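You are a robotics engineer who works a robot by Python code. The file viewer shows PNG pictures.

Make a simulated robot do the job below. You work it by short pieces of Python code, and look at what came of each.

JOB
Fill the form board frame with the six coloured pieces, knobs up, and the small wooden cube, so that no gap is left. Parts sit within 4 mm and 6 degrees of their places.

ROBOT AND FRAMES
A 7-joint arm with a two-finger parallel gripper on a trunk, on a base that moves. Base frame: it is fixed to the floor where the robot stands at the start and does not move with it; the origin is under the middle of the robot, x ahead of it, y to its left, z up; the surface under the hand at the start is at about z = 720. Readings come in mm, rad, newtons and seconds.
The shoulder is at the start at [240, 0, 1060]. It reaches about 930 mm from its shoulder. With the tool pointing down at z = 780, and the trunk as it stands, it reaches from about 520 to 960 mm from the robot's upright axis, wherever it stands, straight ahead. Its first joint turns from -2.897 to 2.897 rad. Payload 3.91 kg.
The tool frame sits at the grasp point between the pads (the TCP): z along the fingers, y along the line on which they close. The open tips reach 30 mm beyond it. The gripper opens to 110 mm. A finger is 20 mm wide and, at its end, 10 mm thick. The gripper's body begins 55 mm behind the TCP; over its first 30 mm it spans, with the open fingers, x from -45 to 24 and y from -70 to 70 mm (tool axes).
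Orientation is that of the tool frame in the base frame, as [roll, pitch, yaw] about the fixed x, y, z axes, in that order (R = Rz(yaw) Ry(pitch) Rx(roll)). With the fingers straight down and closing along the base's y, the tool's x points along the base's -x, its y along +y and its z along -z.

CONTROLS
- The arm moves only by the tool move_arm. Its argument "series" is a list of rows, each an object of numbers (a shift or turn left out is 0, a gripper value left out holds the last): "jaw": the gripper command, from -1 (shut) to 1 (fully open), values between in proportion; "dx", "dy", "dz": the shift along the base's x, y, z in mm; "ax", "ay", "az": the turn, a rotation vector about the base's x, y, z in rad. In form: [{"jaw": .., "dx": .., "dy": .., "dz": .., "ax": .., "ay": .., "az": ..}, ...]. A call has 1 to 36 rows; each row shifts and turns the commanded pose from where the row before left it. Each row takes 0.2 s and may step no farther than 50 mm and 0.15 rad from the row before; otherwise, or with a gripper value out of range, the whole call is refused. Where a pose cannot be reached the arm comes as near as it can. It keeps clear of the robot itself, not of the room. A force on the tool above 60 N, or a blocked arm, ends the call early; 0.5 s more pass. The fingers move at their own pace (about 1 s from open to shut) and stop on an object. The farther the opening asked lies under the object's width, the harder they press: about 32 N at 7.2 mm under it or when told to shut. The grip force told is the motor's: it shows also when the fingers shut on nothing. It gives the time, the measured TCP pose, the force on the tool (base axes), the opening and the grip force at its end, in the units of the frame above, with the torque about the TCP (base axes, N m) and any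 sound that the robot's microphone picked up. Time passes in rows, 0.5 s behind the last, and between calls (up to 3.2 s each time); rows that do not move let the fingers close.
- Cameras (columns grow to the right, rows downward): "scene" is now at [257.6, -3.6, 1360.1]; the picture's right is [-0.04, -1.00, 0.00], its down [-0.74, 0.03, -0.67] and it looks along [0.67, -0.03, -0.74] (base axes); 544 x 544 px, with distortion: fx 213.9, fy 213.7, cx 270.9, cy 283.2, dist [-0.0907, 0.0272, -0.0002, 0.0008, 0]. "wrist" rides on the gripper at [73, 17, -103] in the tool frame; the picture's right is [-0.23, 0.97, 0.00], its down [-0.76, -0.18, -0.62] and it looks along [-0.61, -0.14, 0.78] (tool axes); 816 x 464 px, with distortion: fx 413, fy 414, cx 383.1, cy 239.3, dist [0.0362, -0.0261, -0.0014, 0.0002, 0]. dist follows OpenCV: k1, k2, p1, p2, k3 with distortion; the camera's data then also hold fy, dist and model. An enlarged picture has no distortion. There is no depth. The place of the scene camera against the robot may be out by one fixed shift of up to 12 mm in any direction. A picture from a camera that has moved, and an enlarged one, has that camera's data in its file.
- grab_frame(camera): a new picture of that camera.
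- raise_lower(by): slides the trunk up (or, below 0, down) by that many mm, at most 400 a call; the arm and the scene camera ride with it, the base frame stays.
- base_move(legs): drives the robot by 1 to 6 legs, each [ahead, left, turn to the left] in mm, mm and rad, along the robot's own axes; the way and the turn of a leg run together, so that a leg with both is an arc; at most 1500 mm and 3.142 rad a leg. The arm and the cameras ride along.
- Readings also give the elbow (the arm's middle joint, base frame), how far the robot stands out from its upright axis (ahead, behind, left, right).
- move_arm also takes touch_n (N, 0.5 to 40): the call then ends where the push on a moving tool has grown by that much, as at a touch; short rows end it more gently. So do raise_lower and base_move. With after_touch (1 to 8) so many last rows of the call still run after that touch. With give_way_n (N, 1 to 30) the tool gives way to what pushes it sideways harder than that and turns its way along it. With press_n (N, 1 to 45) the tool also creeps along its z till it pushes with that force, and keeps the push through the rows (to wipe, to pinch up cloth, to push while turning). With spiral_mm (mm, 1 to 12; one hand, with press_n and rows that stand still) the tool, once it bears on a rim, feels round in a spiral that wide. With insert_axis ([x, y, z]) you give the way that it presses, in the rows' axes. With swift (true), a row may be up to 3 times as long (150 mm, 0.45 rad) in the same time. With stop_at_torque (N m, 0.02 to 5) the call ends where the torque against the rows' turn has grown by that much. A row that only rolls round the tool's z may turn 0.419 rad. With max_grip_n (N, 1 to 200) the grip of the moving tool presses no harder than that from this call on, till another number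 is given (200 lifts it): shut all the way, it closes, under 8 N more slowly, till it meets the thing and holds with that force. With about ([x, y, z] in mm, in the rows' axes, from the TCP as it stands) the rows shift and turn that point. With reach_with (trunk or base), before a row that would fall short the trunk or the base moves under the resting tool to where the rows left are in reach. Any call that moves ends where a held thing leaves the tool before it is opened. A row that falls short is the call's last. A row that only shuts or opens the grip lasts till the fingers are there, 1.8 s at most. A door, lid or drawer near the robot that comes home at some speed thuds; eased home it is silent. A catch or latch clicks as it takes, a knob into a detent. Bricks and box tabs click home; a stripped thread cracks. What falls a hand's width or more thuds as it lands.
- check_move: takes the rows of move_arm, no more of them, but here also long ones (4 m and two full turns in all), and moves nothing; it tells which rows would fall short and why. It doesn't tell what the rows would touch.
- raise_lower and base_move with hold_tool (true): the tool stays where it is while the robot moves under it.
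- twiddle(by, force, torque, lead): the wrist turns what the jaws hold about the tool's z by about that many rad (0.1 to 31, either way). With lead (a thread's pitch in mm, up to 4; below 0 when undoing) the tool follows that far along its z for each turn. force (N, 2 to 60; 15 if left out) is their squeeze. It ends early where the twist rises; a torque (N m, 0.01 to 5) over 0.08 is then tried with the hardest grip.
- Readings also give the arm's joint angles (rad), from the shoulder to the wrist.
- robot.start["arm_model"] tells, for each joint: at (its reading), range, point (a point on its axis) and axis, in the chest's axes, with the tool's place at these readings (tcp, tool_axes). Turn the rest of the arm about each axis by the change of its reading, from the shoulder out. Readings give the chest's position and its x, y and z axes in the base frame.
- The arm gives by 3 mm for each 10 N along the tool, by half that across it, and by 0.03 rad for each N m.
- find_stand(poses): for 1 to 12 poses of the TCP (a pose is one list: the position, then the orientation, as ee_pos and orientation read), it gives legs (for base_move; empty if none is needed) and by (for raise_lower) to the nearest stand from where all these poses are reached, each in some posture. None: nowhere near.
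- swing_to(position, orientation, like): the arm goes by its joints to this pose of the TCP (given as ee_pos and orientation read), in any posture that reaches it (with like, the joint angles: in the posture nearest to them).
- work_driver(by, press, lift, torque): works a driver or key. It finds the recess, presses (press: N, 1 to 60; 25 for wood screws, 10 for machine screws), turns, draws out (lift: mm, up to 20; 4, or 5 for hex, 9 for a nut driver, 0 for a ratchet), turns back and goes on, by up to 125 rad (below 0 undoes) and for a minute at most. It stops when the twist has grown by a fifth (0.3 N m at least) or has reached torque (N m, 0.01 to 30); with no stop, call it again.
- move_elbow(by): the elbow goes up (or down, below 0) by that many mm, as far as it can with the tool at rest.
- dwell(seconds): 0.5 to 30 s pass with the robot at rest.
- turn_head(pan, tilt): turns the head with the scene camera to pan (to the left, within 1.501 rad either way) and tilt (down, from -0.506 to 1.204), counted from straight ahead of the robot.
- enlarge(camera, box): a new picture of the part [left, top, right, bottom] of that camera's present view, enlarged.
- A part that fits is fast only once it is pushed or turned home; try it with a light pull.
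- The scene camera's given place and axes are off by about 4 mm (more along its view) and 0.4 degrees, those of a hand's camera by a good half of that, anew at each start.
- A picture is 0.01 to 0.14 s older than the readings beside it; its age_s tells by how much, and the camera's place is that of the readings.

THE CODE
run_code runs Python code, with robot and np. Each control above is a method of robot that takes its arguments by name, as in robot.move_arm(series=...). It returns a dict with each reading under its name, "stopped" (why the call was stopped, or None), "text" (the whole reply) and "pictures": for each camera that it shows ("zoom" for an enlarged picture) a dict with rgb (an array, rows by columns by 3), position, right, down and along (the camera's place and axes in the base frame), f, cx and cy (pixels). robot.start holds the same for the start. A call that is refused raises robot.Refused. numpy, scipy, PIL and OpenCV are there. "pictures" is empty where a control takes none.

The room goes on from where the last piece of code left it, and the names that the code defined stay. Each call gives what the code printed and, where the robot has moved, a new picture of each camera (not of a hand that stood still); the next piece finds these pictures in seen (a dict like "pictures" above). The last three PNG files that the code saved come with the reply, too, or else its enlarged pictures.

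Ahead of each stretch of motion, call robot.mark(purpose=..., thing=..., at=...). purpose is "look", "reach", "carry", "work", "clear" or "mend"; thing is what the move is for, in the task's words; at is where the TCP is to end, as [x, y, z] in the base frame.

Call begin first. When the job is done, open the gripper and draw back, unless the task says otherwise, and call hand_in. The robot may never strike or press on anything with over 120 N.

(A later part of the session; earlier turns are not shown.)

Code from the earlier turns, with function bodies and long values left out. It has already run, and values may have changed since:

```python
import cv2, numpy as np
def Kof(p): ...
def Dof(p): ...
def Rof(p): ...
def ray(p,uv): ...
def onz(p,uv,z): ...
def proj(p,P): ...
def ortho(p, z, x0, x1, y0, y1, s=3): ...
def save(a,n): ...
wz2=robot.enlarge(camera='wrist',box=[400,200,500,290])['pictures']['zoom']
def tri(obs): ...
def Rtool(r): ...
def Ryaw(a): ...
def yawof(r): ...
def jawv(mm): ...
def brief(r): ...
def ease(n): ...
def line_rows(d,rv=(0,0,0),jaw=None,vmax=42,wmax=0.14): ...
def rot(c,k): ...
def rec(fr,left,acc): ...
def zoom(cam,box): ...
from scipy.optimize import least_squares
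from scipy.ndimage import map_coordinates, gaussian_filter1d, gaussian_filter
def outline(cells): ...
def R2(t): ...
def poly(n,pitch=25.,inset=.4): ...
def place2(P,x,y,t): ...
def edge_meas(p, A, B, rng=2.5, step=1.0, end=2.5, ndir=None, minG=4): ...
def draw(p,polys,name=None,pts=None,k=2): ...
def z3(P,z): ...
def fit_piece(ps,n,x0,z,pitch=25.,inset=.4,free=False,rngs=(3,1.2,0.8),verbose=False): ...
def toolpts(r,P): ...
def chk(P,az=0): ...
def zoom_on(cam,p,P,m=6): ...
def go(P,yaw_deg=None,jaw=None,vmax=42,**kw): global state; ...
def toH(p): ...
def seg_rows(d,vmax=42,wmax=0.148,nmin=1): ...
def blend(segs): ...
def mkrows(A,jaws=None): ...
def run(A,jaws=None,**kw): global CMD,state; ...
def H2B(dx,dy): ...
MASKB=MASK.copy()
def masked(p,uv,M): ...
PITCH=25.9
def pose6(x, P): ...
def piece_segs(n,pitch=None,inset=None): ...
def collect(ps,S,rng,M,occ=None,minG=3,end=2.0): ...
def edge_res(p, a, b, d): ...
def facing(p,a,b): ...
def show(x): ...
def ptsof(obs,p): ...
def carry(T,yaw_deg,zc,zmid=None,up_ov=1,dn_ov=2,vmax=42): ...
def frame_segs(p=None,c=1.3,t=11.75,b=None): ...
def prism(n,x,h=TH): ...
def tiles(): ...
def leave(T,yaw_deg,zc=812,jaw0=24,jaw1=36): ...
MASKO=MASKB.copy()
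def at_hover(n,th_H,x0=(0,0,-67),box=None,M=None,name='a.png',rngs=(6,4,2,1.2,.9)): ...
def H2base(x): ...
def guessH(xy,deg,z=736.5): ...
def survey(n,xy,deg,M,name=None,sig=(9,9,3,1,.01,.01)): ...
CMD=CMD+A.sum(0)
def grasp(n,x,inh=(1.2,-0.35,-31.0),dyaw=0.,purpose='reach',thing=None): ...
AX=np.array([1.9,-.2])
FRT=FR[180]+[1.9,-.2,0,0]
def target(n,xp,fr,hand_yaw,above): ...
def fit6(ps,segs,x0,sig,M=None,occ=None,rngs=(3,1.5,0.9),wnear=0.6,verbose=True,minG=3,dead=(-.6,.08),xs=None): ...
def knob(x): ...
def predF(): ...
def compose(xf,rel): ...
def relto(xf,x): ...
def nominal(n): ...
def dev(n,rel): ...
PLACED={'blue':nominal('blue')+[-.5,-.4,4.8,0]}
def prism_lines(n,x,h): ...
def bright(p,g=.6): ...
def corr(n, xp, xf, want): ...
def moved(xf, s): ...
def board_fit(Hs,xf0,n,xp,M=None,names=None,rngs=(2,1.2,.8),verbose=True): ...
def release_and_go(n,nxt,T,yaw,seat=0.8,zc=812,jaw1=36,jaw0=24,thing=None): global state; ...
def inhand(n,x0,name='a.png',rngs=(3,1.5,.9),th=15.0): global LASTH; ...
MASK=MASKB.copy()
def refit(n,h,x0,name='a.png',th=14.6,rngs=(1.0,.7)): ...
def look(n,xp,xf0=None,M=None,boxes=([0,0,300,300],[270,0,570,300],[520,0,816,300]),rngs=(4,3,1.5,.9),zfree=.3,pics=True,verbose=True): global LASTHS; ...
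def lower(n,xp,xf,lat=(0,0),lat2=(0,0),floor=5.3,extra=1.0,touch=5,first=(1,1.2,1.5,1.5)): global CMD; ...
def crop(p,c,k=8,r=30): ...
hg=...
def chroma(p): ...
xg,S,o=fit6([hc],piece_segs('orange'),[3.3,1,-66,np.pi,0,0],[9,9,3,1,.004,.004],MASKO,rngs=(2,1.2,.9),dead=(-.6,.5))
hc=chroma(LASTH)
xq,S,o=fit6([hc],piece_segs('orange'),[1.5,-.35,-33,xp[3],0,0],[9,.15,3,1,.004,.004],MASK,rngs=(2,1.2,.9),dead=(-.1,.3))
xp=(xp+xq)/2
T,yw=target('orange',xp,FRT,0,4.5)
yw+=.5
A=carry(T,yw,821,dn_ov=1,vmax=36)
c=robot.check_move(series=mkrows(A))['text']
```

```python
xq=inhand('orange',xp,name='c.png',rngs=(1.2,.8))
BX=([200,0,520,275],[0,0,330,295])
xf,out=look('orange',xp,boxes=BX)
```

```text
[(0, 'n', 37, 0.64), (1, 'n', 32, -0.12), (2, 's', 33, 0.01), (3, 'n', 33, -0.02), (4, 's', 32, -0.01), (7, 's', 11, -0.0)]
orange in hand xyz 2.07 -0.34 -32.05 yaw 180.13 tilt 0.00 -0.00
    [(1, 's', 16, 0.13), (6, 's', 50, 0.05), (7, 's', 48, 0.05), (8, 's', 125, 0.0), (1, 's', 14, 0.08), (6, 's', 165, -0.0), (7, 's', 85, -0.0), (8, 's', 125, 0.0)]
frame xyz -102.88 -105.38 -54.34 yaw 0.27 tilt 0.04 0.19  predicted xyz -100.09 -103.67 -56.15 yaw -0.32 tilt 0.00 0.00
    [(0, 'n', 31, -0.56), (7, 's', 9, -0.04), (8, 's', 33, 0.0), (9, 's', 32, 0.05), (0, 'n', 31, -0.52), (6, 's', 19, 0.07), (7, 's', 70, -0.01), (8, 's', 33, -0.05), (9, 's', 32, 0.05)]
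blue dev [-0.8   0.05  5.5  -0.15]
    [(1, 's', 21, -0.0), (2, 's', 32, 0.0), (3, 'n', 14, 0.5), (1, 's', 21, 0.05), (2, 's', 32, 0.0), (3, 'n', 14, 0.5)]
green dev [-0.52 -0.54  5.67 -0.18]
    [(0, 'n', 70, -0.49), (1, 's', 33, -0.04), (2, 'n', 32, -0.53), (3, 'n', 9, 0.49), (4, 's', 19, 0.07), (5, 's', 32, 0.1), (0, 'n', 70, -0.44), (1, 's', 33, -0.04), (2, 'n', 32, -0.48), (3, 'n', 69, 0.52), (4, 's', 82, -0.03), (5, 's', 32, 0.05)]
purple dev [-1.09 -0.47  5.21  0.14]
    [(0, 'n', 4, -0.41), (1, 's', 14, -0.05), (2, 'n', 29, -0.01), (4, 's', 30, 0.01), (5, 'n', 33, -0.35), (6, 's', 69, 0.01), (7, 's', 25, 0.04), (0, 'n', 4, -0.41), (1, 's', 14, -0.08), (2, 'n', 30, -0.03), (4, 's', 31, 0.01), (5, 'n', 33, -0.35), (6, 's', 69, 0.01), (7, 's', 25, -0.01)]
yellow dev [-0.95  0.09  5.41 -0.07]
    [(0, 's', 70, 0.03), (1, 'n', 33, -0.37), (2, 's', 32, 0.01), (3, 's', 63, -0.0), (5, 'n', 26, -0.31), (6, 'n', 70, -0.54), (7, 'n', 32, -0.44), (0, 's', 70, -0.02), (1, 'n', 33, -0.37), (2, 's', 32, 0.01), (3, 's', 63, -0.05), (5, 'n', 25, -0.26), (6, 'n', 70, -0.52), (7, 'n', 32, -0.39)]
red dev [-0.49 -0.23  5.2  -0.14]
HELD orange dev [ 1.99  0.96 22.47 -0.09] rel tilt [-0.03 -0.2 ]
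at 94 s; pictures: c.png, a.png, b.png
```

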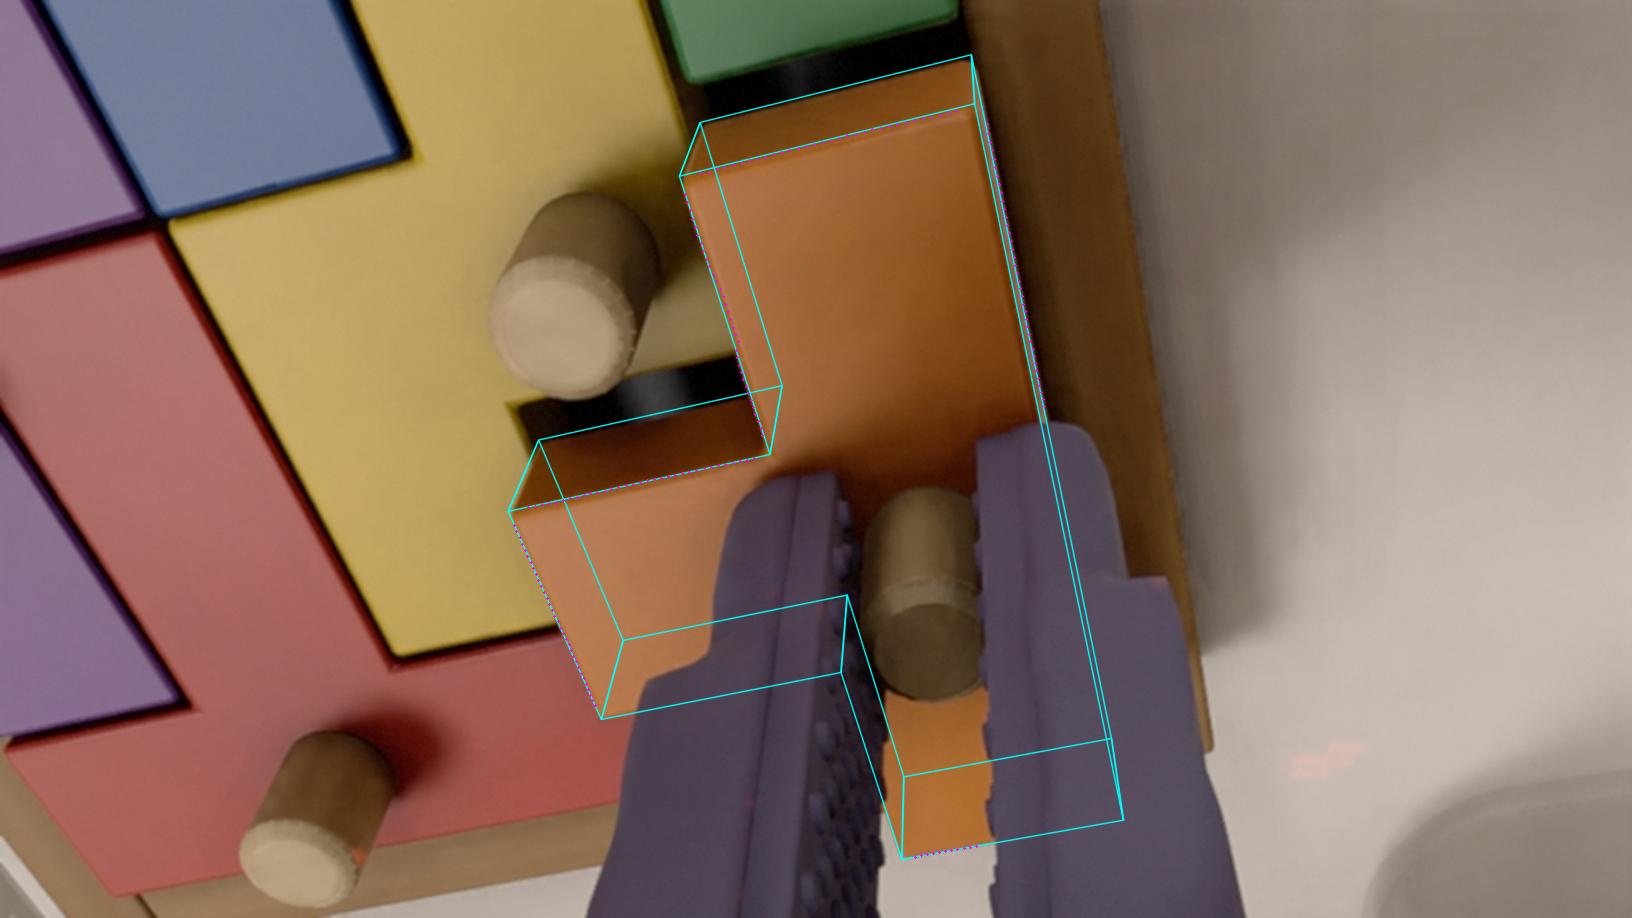

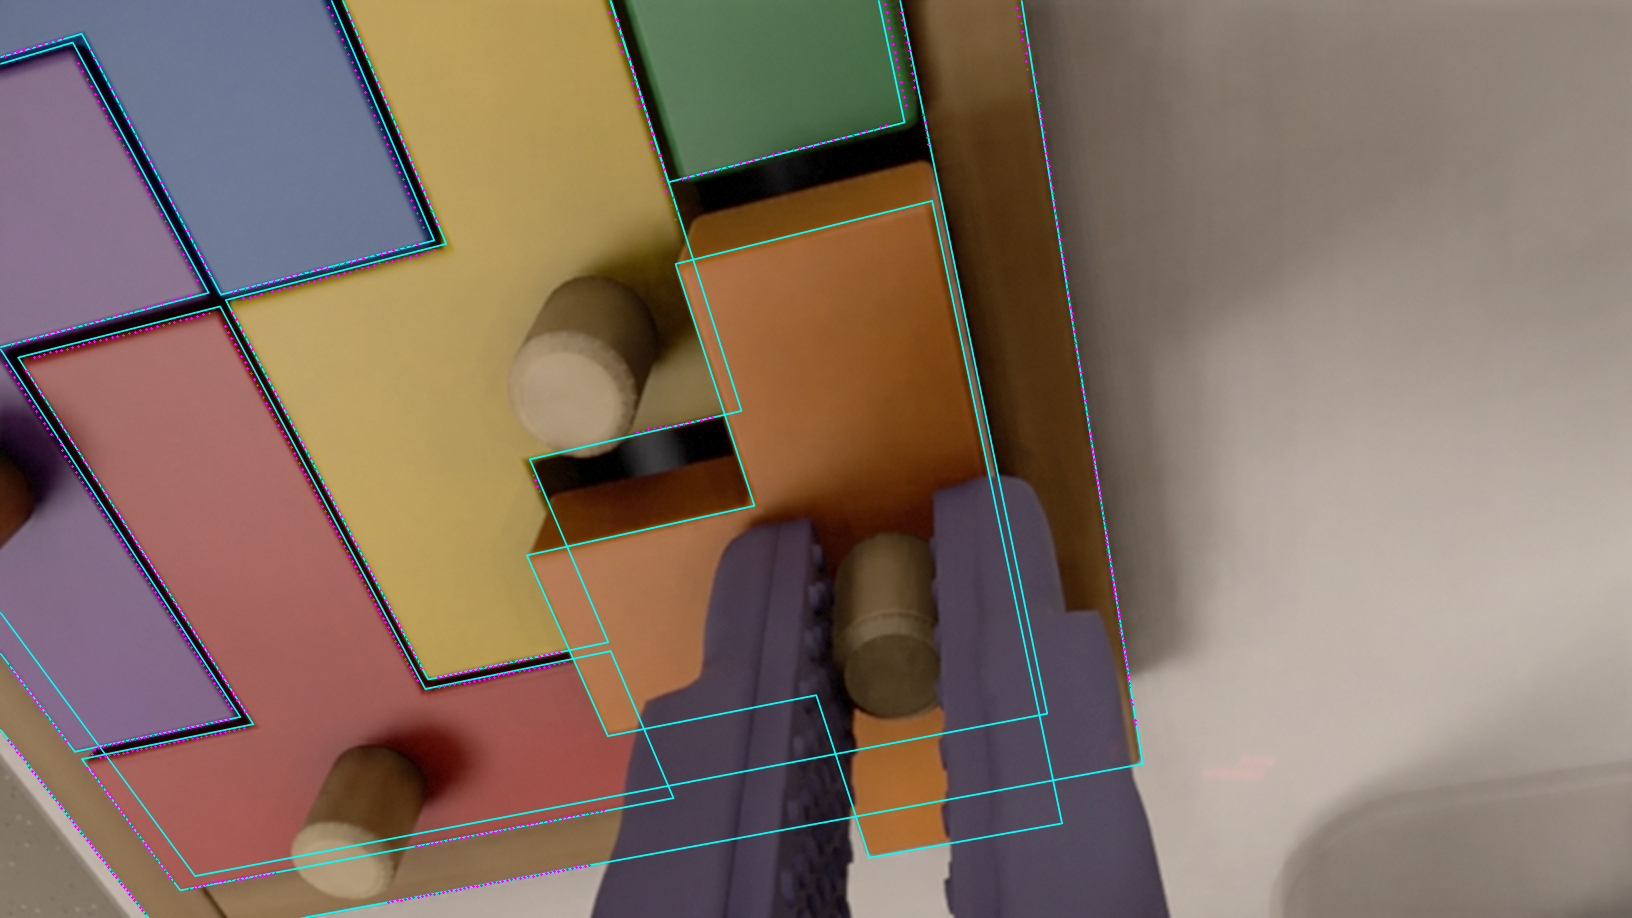

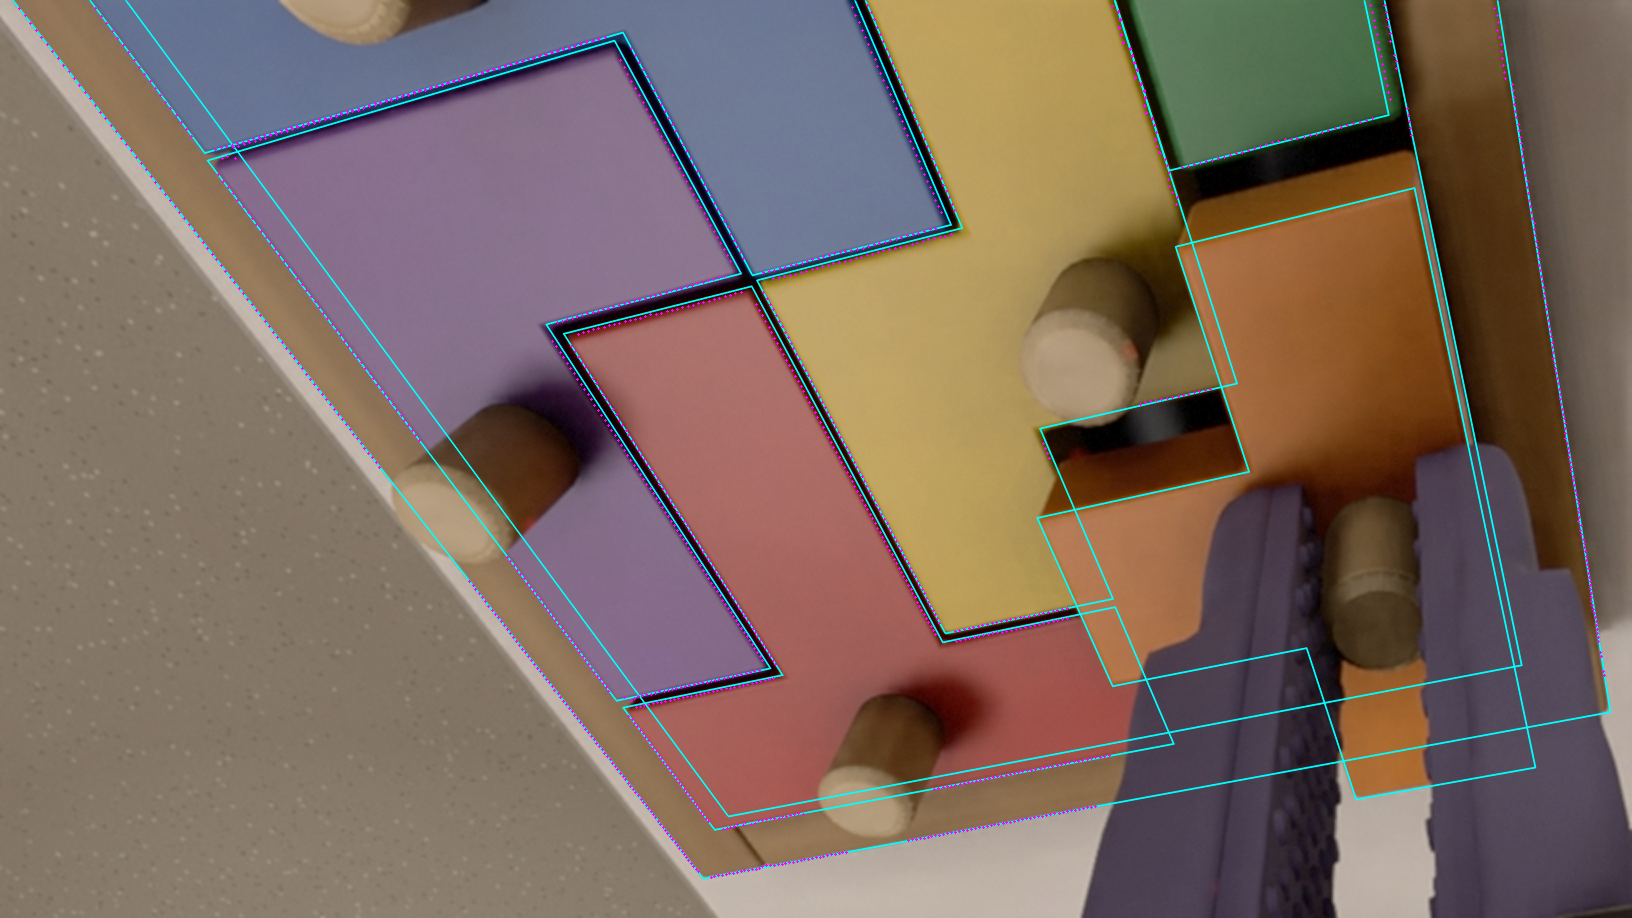

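```python
for k in ('yellow','purple','red','blue'): PLACED[k]=out[k]
PLACED['green']=nominal('green')+[-.4,.3,5.5,np.radians(-.15)]
xp=(xp+xq)/2
W=np.array([-.35,.25])
s,dv=corr('orange',xp,xf,(*W,dev('orange',relto(xf,xp))[3])); s[2]=-0.6
robot.mark(purpose='carry',thing='orange piece',at=(CMD[:3]+s[:3]+[0,0,-16]).tolist())
run([s*.6,s*.4])
xf,out=look('orange',xp,moved(xf,s),boxes=BX,rngs=(2,1.2),pics=False,verbose=False)
dv=dev('orange',relto(xf,xp)); W=W+dev('yellow',out['yellow'])[:2]-[-.95,.09]; e=W-dv[:2]; print(e)
if abs(e[0])<.9 and abs(e[1])<.7 and abs(dv[3])<.45:
    xf0,c0=lower('orange',xp,xf,lat=e*.7,floor=5.3,extra=.8)
    xf,out=look('orange',xp,xf0,boxes=BX,rngs=(3,2,1.2),pics=False,verbose=False)
```

```text
dev [ 1.89  0.96 22.52 -0.12] step [-2.23 -0.73] 0.00
t 94.8 pos [969.2, -22.1, 794.1] yaw -0.09 deg ori [3.137, 0.002, 3.14] F [-0.1, -0.8, -0.6] T [0.02, 0.0, 0.04] gap 11.4 grip 31.3 stop None
   q [0.305, 1.374, -1.471, 1.187, 1.351, -1.583, 0.88] elbow [710.2, -281.0, 1001.1] base [125.2, -212.4, 0.009] trunk [-579.0, 103.0]
   CMD [967.63 -22.84 793.49] 0.33 rows 2
   ["joints allow a turn about the tool's z of: [2.094, -3.84]"]
frame xyz -100.60 -104.34 -53.78 yaw 0.23 tilt -0.03 0.23  predicted xyz -100.65 -104.66 -53.74 yaw 0.27 tilt 0.04 0.19
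blue dev [-0.86  0.03  5.56 -0.12]
green dev [-0.77  0.56  5.5   0.02]
purple dev [-1.18 -0.33  5.39  0.14]
yellow dev [-1.04  0.06  5.45 -0.02]
red dev [-0.45 -0.28  5.16 -0.13]
HELD orange dev [-0.49 -0.03 22.15 -0.08] rel tilt [ 0.03 -0.24]
[0.05 0.25]
t 97.9 pos [969.2, -21.8, 778.4] yaw -0.09 deg ori [3.139, 0.002, 3.14] F [0.3, -0.2, -0.1] T [-0.06, -0.04, 0.03] gap 11.4 grip 31.5 stop None
   q [0.3, 1.349, -1.48, 1.176, 1.33, -1.564, 0.874] elbow [712.2, -277.4, 990.0] base [125.2, -212.4, 0.009] trunk [-579.0, 103.0]
   CMD [967.67 -22.67 775.84] 0.33 rows 13
   ["joints allow a turn about the tool's z of: [2.094, -3.84]"]
frame xyz -99.88 -104.85 -36.71 yaw 0.14 tilt -0.03 0.35  predicted xyz -100.64 -104.51 -36.93 yaw 0.23 tilt -0.03 0.23
blue dev [-1.06 -0.17  5.53 -0.15]
green dev [-0.4   0.64  5.51 -0.01]
purple dev [-1.34 -0.4   5.51  0.2 ]
yellow dev [-1.01 -0.1   5.43 -0.13]
red dev [-0.45 -0.51  5.17 -0.14]
HELD orange dev [-1.32  0.66  5.3   0.02] rel tilt [ 0.04 -0.36]
at 98 s; pictures: scene, wrist, a.png
```

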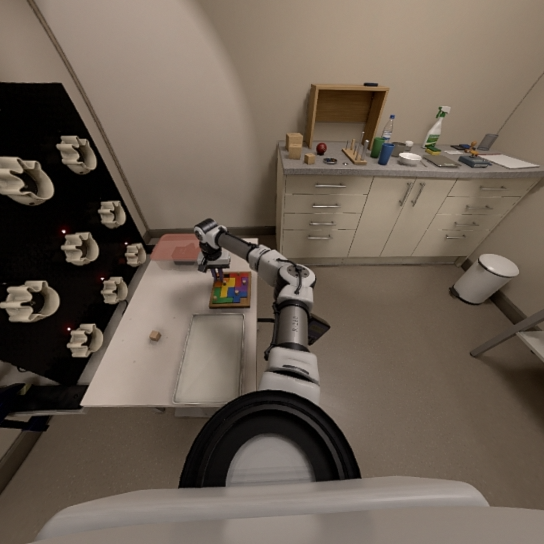

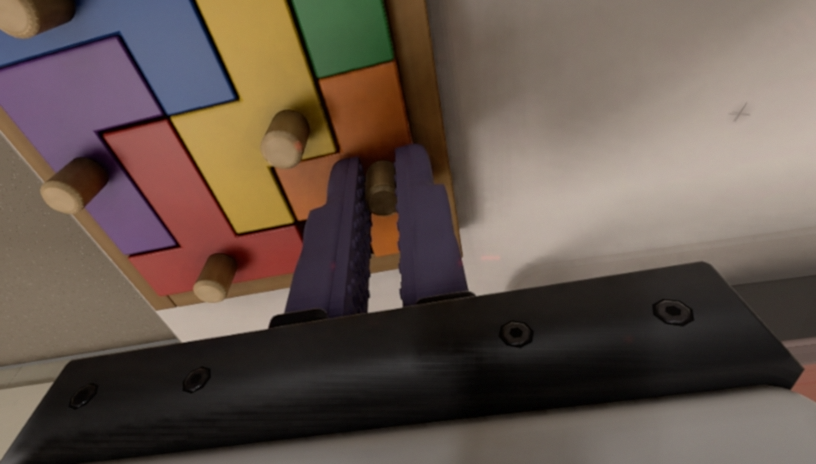

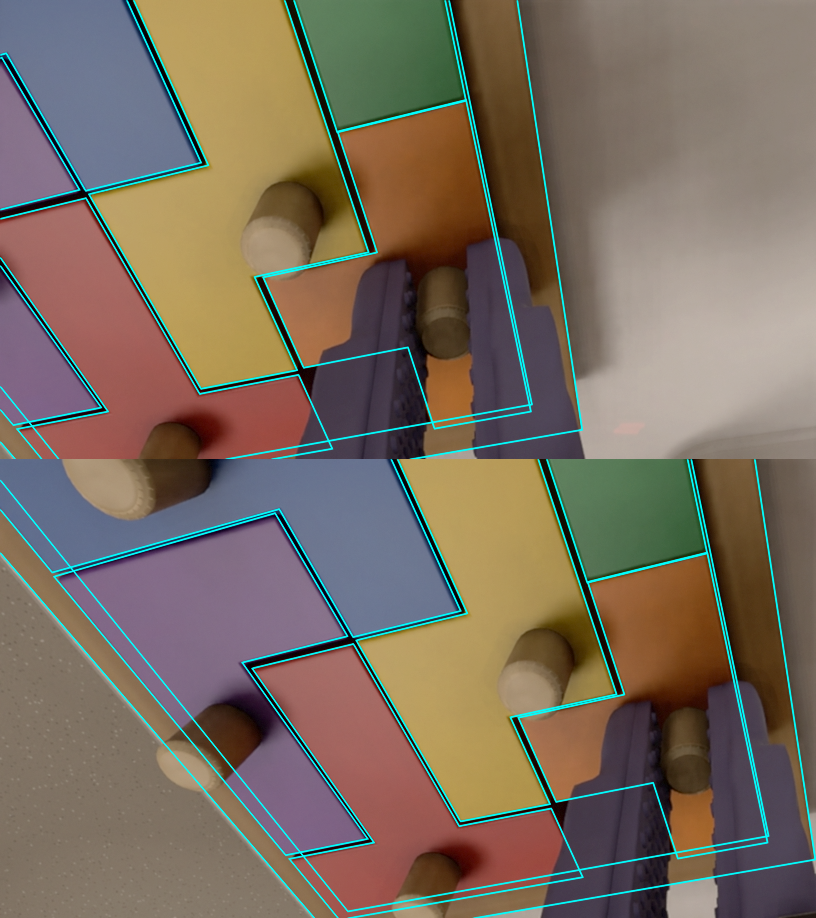

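```python
for k in out: PLACED[k]=(PLACED[k]+out[k])/2
PLACED['orange']=relto(xf,xp); PLACED['orange'][2]=5.3
FRT2=np.r_[CMD[:2]+H2B(*(xf[:2]-AX)),CMD[2]+xf[2]+.8,np.degrees(CMD[3]+xf[3])]; print(FRT2,FRT)
robot.mark(purpose='clear',thing='orange piece',at=(CMD[:3]+[0,0,35]).tolist())
run([[0,0,0,0]],{0:24})
T=[727.5,171,803]
A=carry(T,-13.5,814,up_ov=1,dn_ov=3)
c=robot.check_move(series=mkrows(A))['text']; print(len(A),c)
if c.startswith('every'):
    robot.mark(purpose='reach',thing='small wooden cube',at=T); run(A,{3:44})
    hC=toH(zoom('wrist',[310,85,460,215])); save(bright(hC,.75)['rgb'],'a.png')
```

```text
[ 866.49 -127.9   739.93    0.47] [ 868.46 -126.16  737.94    0.01]
t 98.6 pos [969.4, -21.6, 778.4] yaw 0.09 deg ori [3.139, -0.005, -3.14] F [0.4, 0.1, 0.5] T [0.0, 0.01, 0.02] gap 23.4 grip 0.1 stop None
   q [0.295, 1.349, -1.477, 1.166, 1.337, -1.569, 0.867] elbow [712.8, -276.0, 990.4] base [125.2, -212.4, 0.009] trunk [-579.0, 103.0]
   CMD [967.67 -22.67 775.84] 0.33 rows 1
   ['mean force: [-0.04, -0.52, 0.21]', "joints allow a turn about the tool's z of: [2.094, -3.84]"]
10 every row is in reach
t 101.1 pos [726.8, 172.2, 803.7] yaw -13.78 deg ori [3.136, 0.002, 2.901] F [0.3, 0.6, -0.3] T [0.0, -0.01, 0.02] gap 43.4 grip 0.2 stop None
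   q [0.049, 1.299, -1.464, 1.702, 1.309, -1.703, 1.871] elbow [714.4, -190.0, 969.4] base [125.2, -212.4, 0.009] trunk [-575.0, 107.0]
   CMD [727.5 171.  803. ] -13.50 rows 10
   ["joints allow a turn about the tool's z of: [1.222, -4.887]"]
at 101 s; pictures: scene, wrist, a.png
```

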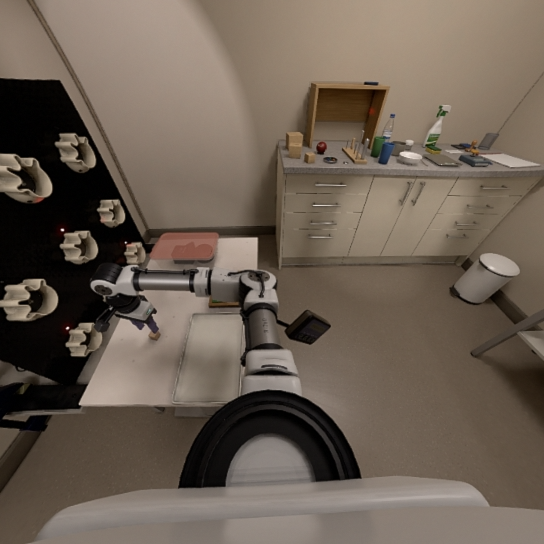

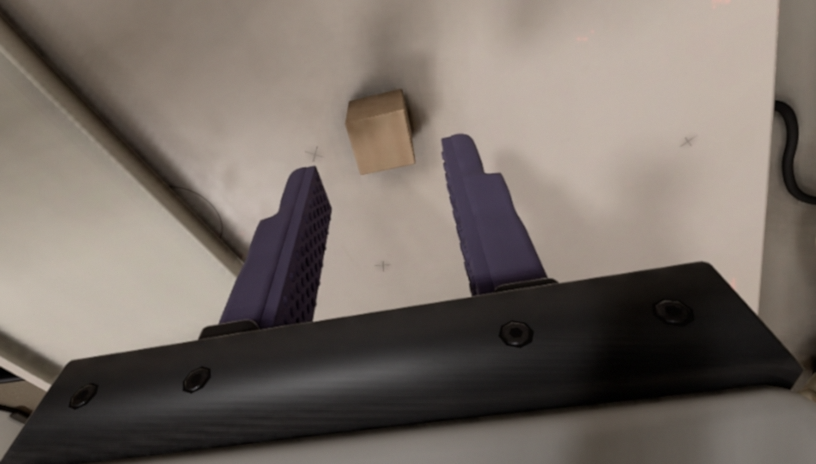

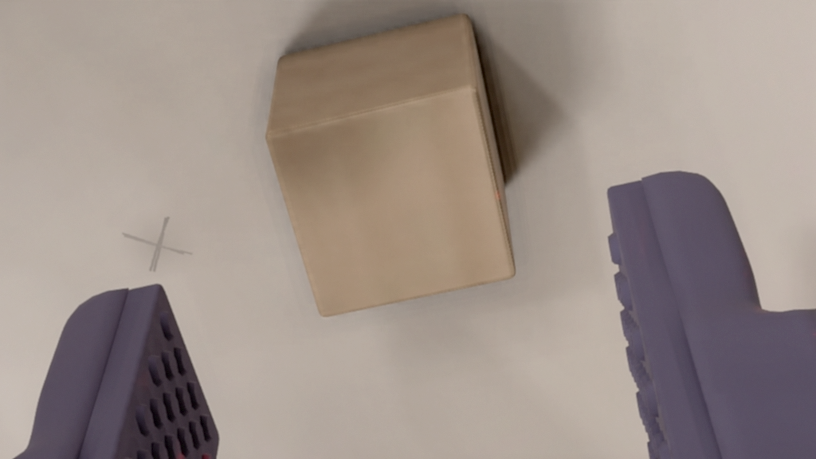

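```python
uv=np.array([(266,135),(477,86),(516,276),(321,318),(279,56),(468,11)],float)
def cubepts(v,zb):
    x,y,t,a,h=v; q=np.array([(-1,-1),(-1,1),(1,1),(1,-1),(-1,-1),(-1,1)])*a/2
    return np.c_[place2(q,x,y,t),[zb+h]*4+[zb]*2]
for zb in (-82,-83.3,-85):
    r=least_squares(lambda v:(proj(hC,cubepts(v,zb))-uv).ravel(),[0,0,0,24,24]); print(zb,r.x,np.degrees(r.x[2]),np.abs(r.fun).max())
# size from the far views
for p,pts in ((wz2,[(346,224),(466,224),(453,315),(335,314)]),):
    for z in (743,744,745):
        Q=onz(p,pts,z); print(z,Q.mean(0),np.linalg.norm(Q-np.roll(Q,1,0),axis=1))
```

```text
-82 [ 1.72 -1.2   0.   24.54 24.65] 0.2561887624524019 1.1277098578792106
-83.3 [ 2.25 -1.32  0.   24.71 24.83] 0.25618876886343667 1.1277100784641902
-85 [ 2.94 -1.49  0.   24.93 25.05] 0.25618874363389027 1.127710124007308
743 [729.6  170.75 743.  ] [24.62 24.56 24.9  25.04]
744 [728.72 170.74 744.  ] [24.54 24.48 24.83 24.97]
745 [727.84 170.73 745.  ] [24.47 24.41 24.75 24.89]
at 101 s; pictures: none, as the robot has not moved
```

```python
d=H2B(2.25-1.2,-1.32+.35)
S=seg_rows([0,0,-36,0],vmax=16); S[0,:2]+=d*.6; S[1,:2]+=d*.4
A=np.vstack([S,np.zeros((1,4))])
robot.mark(purpose='reach',thing='small wooden cube',at=(CMD[:3]+A.sum(0)[:3]).tolist())
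run(A,{0:38,len(A)-1:0})
hC2=toH(zoom('wrist',[300,120,470,255]))
xc=np.array([1.2,-.35,-22.5,0,0,0])
def cube_lines(x,a=24.75):
    q=np.array([(-1,-1),(1,-1),(1,1),(-1,1)])*a/2; T=pose6(x,z3(q,0)); B=pose6(x,z3(q,-a))
    return [T,B]+[np.array([u,v]) for u,v in zip(T,B)]
draw(bright(hC2,.75),cube_lines(xc),'a.png')
```

```text
t 102.9 pos [729.0, 169.8, 766.9] yaw -13.90 deg ori [3.136, 0.002, 2.899] F [-0.2, 0.4, 0.7] T [-0.03, -0.04, -0.01] gap 24.0 grip 32.0 stop None
   q [0.059, 1.258, -1.517, 1.679, 1.262, -1.651, 1.85] elbow [707.6, -189.1, 951.1] base [125.2, -212.4, 0.009] trunk [-575.0, 107.0]
   CMD [728.29 169.81 767.  ] -13.50 rows 5
   ["joints allow a turn about the tool's z of: [1.222, -4.887]"]
at 103 s; pictures: scene, wrist, a.png
```

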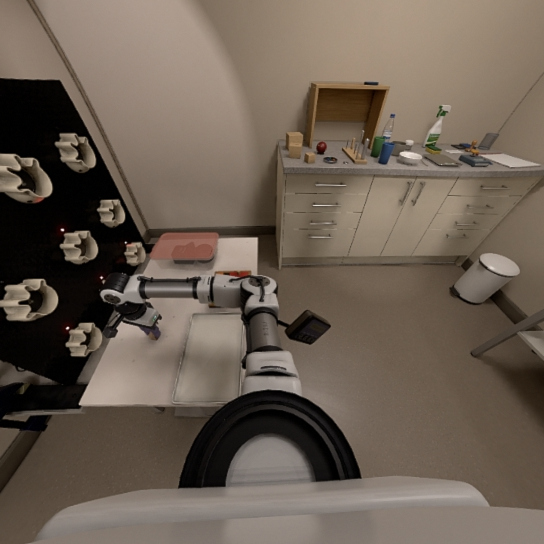

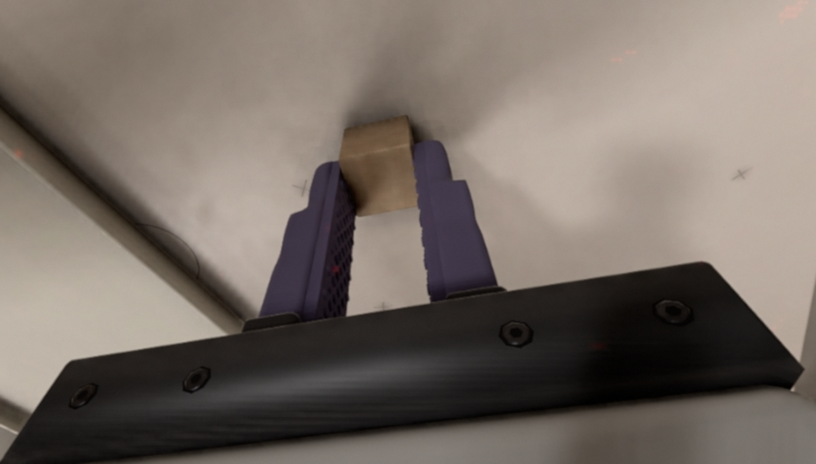

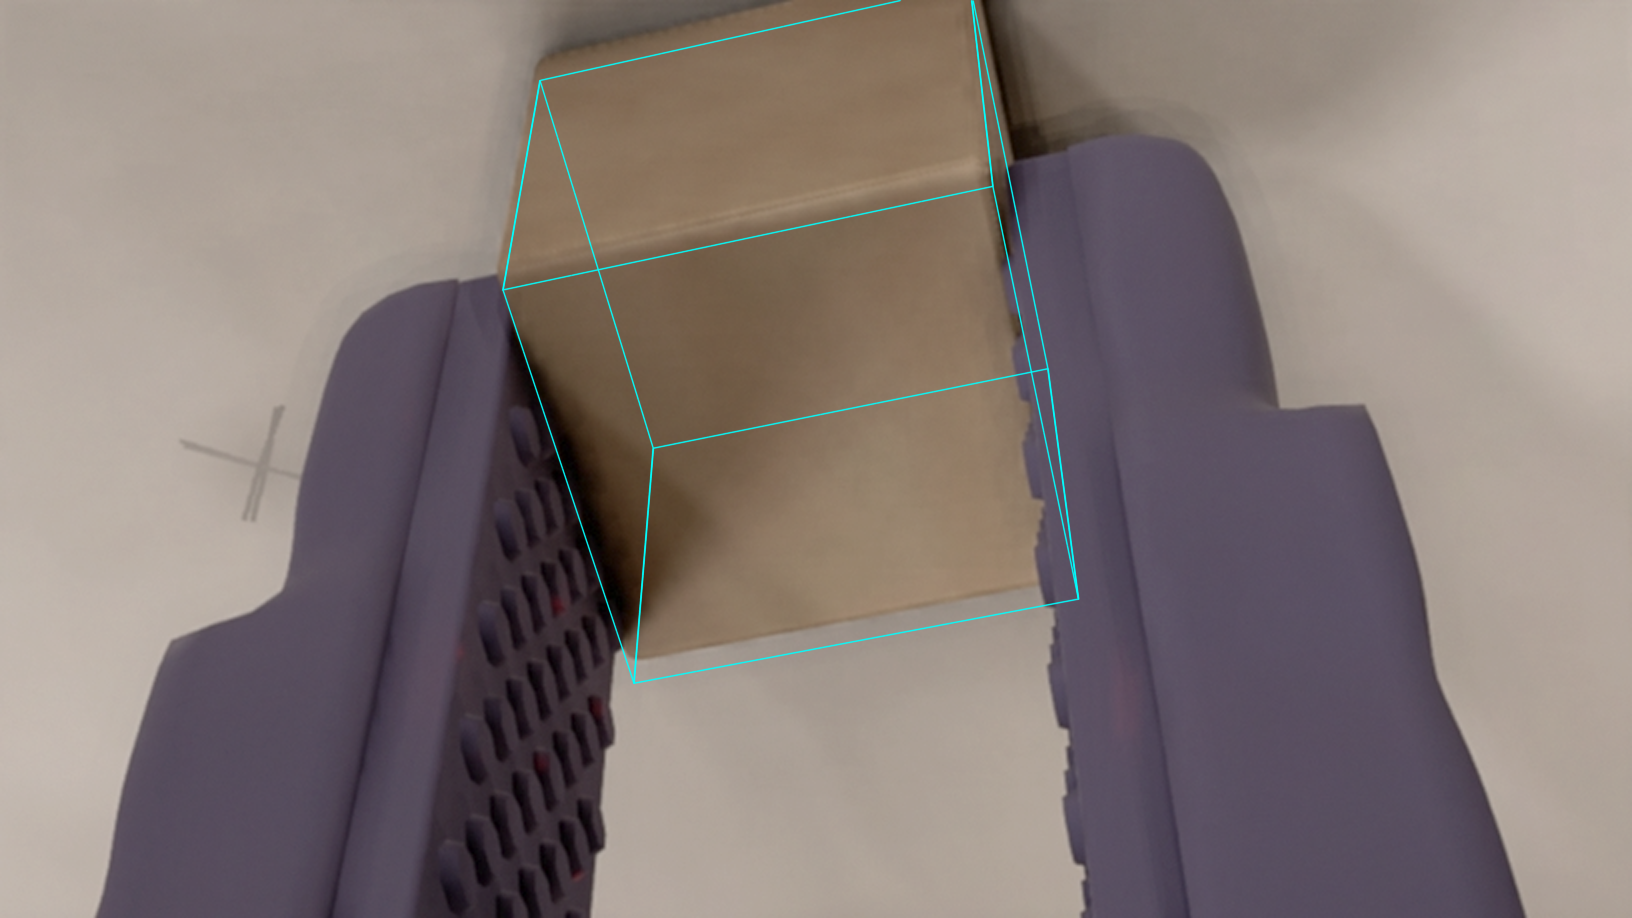

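```python
def cube_inhand(x0,name='a.png'):
    h=toH(zoom('wrist',[310,105,450,225])); a=24.8/2
    segs=np.array([[(a,-a+1,0),(a,a-3,0)],[(-a,-a,-2*a),(-a,a,-2*a)]])
    x,S,o=fit6([h],segs,x0,[5,.01,.5,.01,1e-4,1e-4],None,rngs=(1.5,1.,.7),minG=2); print('cube',show(x))
    draw(bright(h,.75),cube_lines(x,24.8),name,ptsof(o,h),k=1); return x
xp=cube_inhand([-.2,-.35,-22.5,0,0,0])
c=FRT2[:2]+R2(np.radians(FRT2[3]))@[5*PITCH-.4,3*PITCH]-(xp[:2]-AX)
T=[float(c[0]),float(c[1]),float(739.3+5.3+24.8+4-xp[2])]; print(T)
A=carry(T,0.4,822,dn_ov=1,vmax=32)
c=robot.check_move(series=mkrows(A))['text']; print(len(A),c)
if c.startswith('every'):
    robot.mark(purpose='carry',thing='small wooden cube',at=T); run(A)
    xq=cube_inhand(xp,'b.png')
```

```text
[(0, 's', 26, -0.1), (1, 's', 32, 0.05)]
cube xyz 0.09 -0.35 -22.79 yaw -0.07 tilt 0.00 -0.00
[996.7550810321935, -48.9968601732852, 796.1903042591447]
18 every row is in reach
t 107.0 pos [996.9, -49.2, 797.5] yaw -0.02 deg ori [3.136, 0.006, -3.142] F [-0.4, 0.2, 0.2] T [-0.01, 0.02, 0.02] gap 23.9 grip 32.5 stop None
   q [0.291, 1.374, -1.429, 1.068, 1.333, -1.59, 0.768] elbow [714.0, -273.5, 1001.3] base [125.2, -212.4, 0.009] trunk [-575.0, 107.0]
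   CMD [996.76 -49.   796.19] 0.40 rows 18
   ["joints allow a turn about the tool's z of: [2.269, -3.665]"]
    [(0, 's', 26, -0.0), (1, 's', 32, 0.0)]
cube xyz -0.00 -0.35 -22.79 yaw -0.07 tilt 0.00 -0.00
at 107 s; pictures: scene, wrist, a.png, b.png
```

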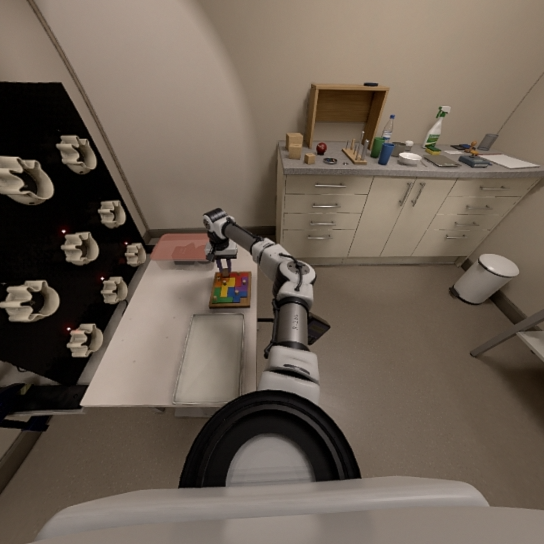

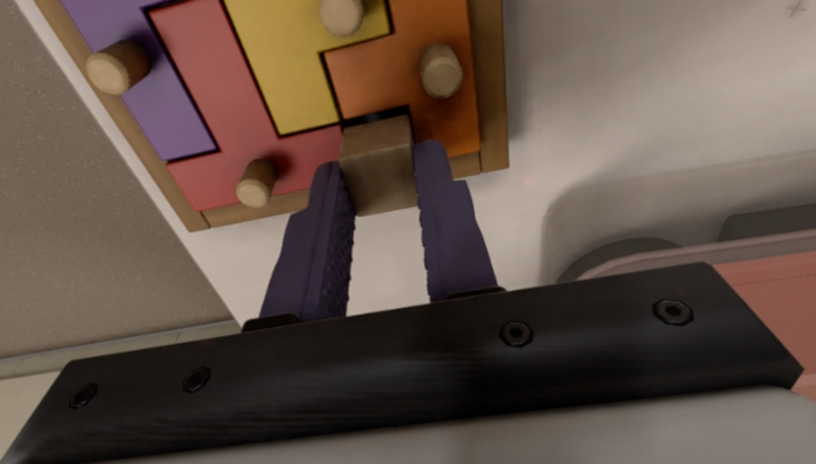

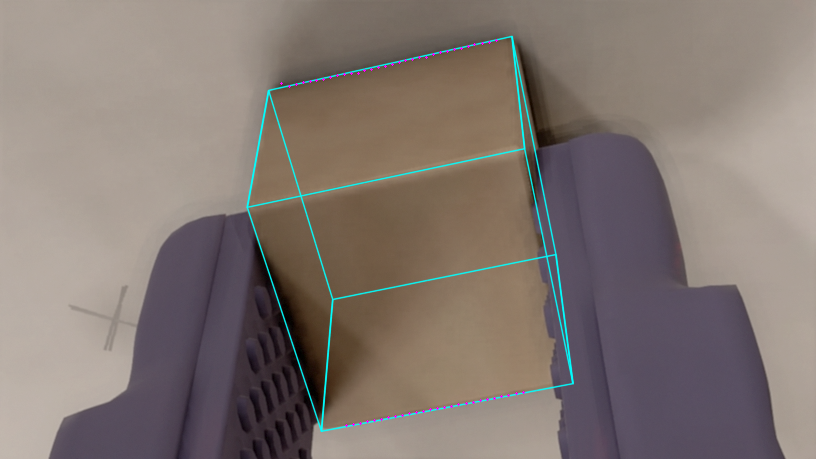

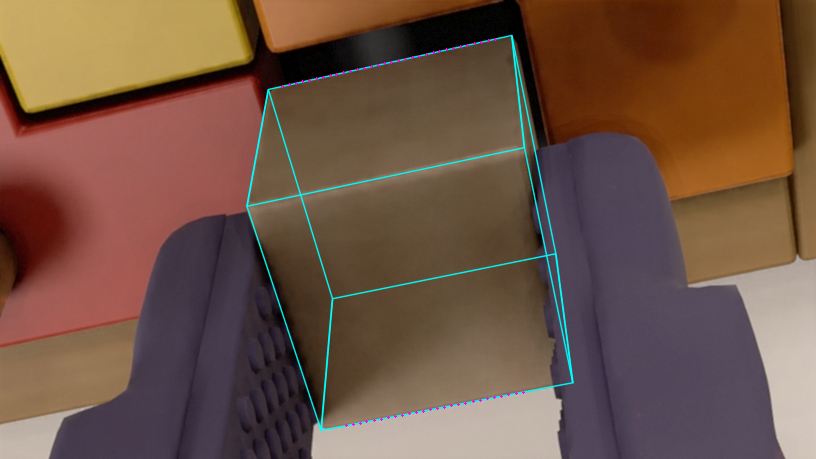

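```python
xp=(xp+xq)/2
MASKC=MASKB.copy()
cv2.fillPoly(MASKC,[np.array([(314,163),(337,158),(341,125),(410,112),(415,138),(443,137),(455,178),(468,178),(504,295),(240,335),(240,318),(258,312),(288,212),(305,205)])],1)
FRT=FRT2.copy(); FRT[2]=739.3
hold={k:PLACED.pop(k) for k in ('green','blue')}
BX=([250,0,530,230],[20,0,350,245])
xf,out=look('cube',xp,M=MASKC,boxes=BX)
```

```text
[(7, 's', 82, -0.0), (8, 's', 91, -0.0), (6, 's', 133, -0.0), (7, 's', 71, -0.0)]
frame xyz -128.77 -78.91 -56.93 yaw 0.26 tilt -0.16 0.18  predicted xyz -128.91 -78.19 -56.89 yaw 0.07 tilt 0.00 0.00
    [(0, 'n', 30, -0.86), (5, 's', 16, 0.03), (0, 'n', 70, -0.8), (1, 's', 6, -0.01), (4, 's', 59, -0.09), (5, 's', 32, -0.01)]
purple dev [-1.25 -0.25  5.28  0.44]
    [(0, 'n', 33, -0.46), (1, 's', 33, 0.06), (2, 'n', 12, -0.13), (6, 's', 66, 0.0), (7, 's', 32, -0.05), (0, 'n', 33, -0.41), (1, 's', 33, 0.06), (2, 'n', 12, -0.16), (6, 's', 66, 0.0), (7, 's', 32, -0.05)]
yellow dev [-0.78  0.05  5.32 -0.27]
    [(0, 's', 34, 0.03), (1, 'n', 20, -0.48), (2, 's', 5, -0.34), (3, 's', 51, 0.02), (5, 'n', 33, -0.48), (6, 'n', 68, -0.59), (0, 's', 70, -0.02), (1, 'n', 33, -0.48), (2, 's', 32, -0.27), (3, 's', 51, -0.03), (5, 'n', 33, -0.48), (6, 'n', 68, -0.54), (7, 'n', 12, -0.62)]
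red dev [-0.87 -0.2   5.04 -0.06]
    [(0, 's', 76, 0.0), (2, 's', 11, 0.05), (3, 'n', 33, 0.25), (4, 's', 32, -0.0), (5, 's', 33, 0.11), (6, 's', 4, 0.15), (7, 's', 16, -0.04), (2, 's', 11, 0.05), (3, 'n', 33, 0.25), (4, 's', 32, -0.0), (5, 's', 31, 0.01)]
orange dev [-1.36  0.73  5.33 -0.05]
HELD cube dev [-0.44  0.18 34.77 -0.33] rel tilt [ 0.16 -0.18]
at 107 s; pictures: a.png, b.png
```

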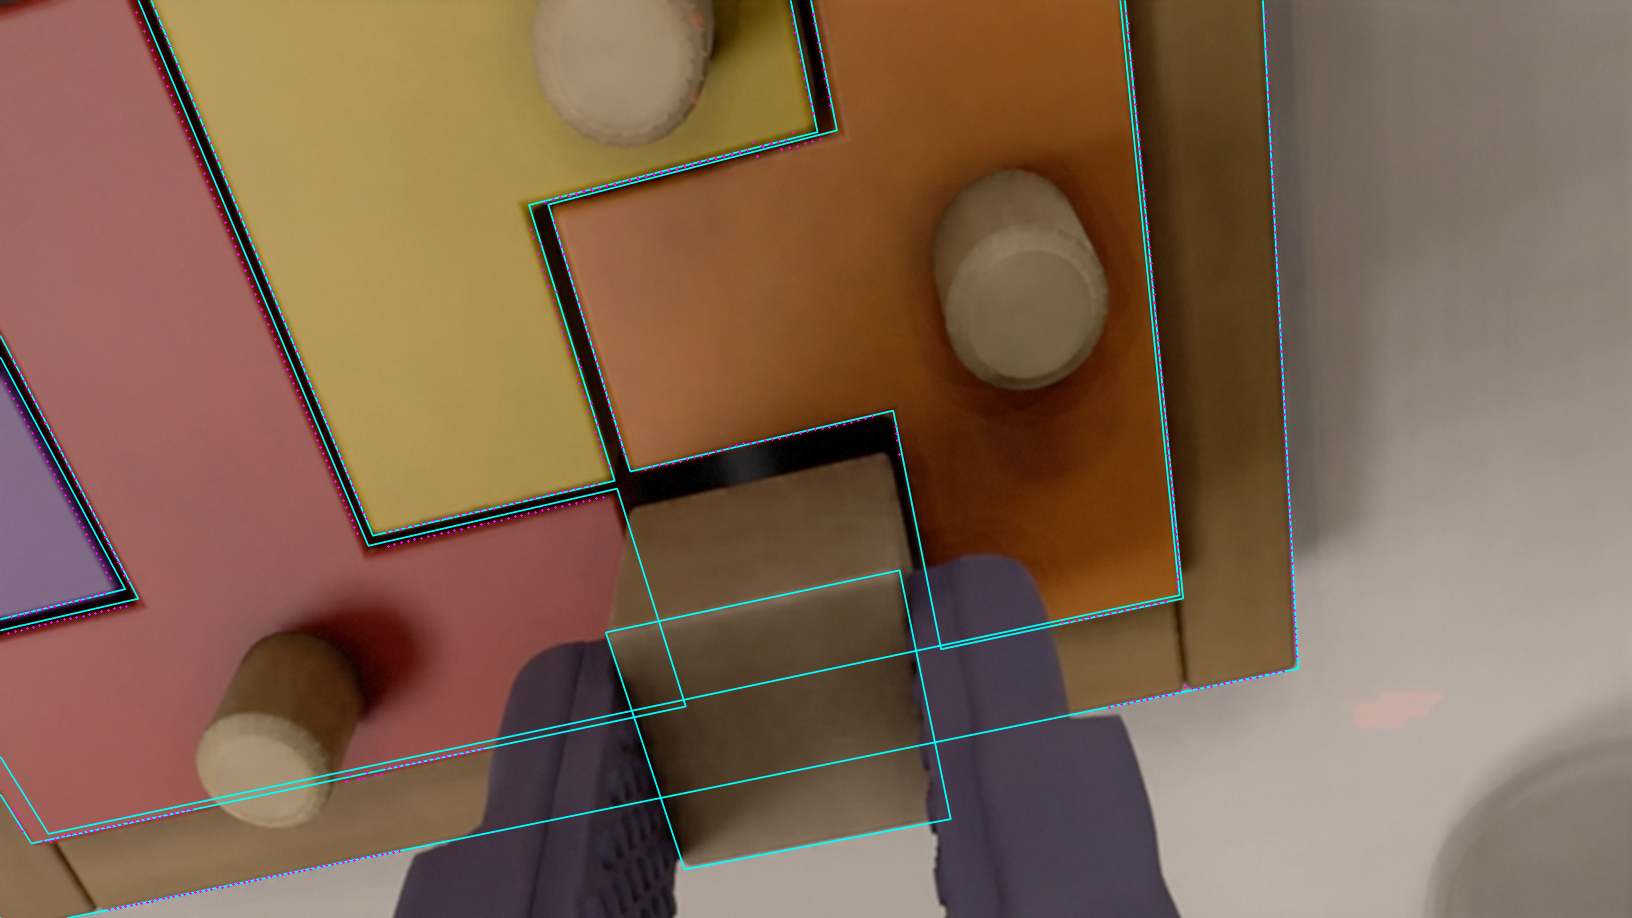

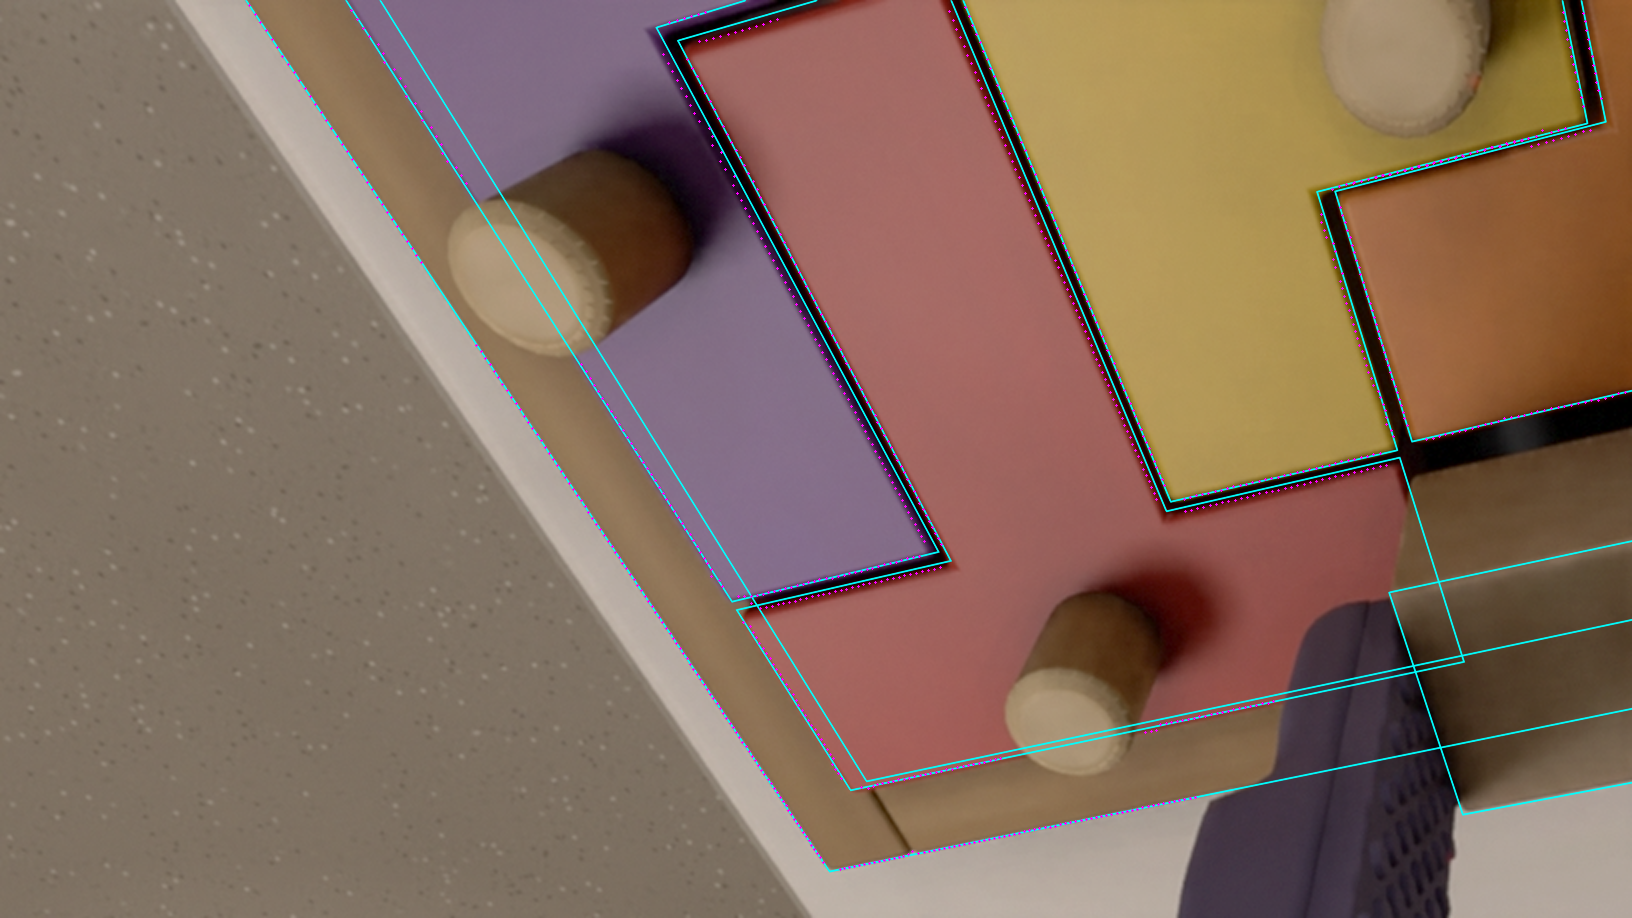

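```python
PLACED.update(out)
robot.mark(purpose='carry',thing='small wooden cube',at=(CMD[:3]+[0,0,-19.7]).tolist())
xf0,c0=lower('cube',xp,xf,lat=(.1,0),floor=15.1,extra=1.0,first=(2,2,1.5,1.5))
xq=cube_inhand(xp,'b.png') if False else xp
xf,out=look('cube',xp,xf0,M=MASKC,boxes=([250,0,540,250],[20,0,350,265]),rngs=(3,2,1.2),pics=False,verbose=False)
```

```text
t 109.8 pos [996.3, -49.0, 777.3] yaw -0.02 deg ori [3.136, 0.006, -3.142] F [0.3, 0.2, 2.6] T [-0.04, 0.0, -0.02] gap 23.9 grip 31.9 stop None
   q [0.288, 1.347, -1.436, 1.052, 1.312, -1.567, 0.759] elbow [709.0, -274.0, 991.7] base [125.2, -212.4, 0.009] trunk [-581.0, 101.0]
   CMD [996.86 -49.   775.52] 0.40 rows 13
   ["joints allow a turn about the tool's z of: [2.269, -3.665]"]
frame xyz -128.72 -78.42 -37.70 yaw 0.23 tilt -0.21 0.22  predicted xyz -128.87 -78.91 -37.27 yaw 0.26 tilt -0.16 0.18
purple dev [-1.21 -0.26  5.28  0.65]
yellow dev [-0.83 -0.03  5.23 -0.21]
red dev [-0.71 -0.43  5.   -0.22]
orange dev [-1.54  0.71  5.4  -0.13]
HELD cube dev [-0.48 -0.21 15.69 -0.3 ] rel tilt [ 0.21 -0.22]
at 110 s; pictures: scene, wrist, a.png
```

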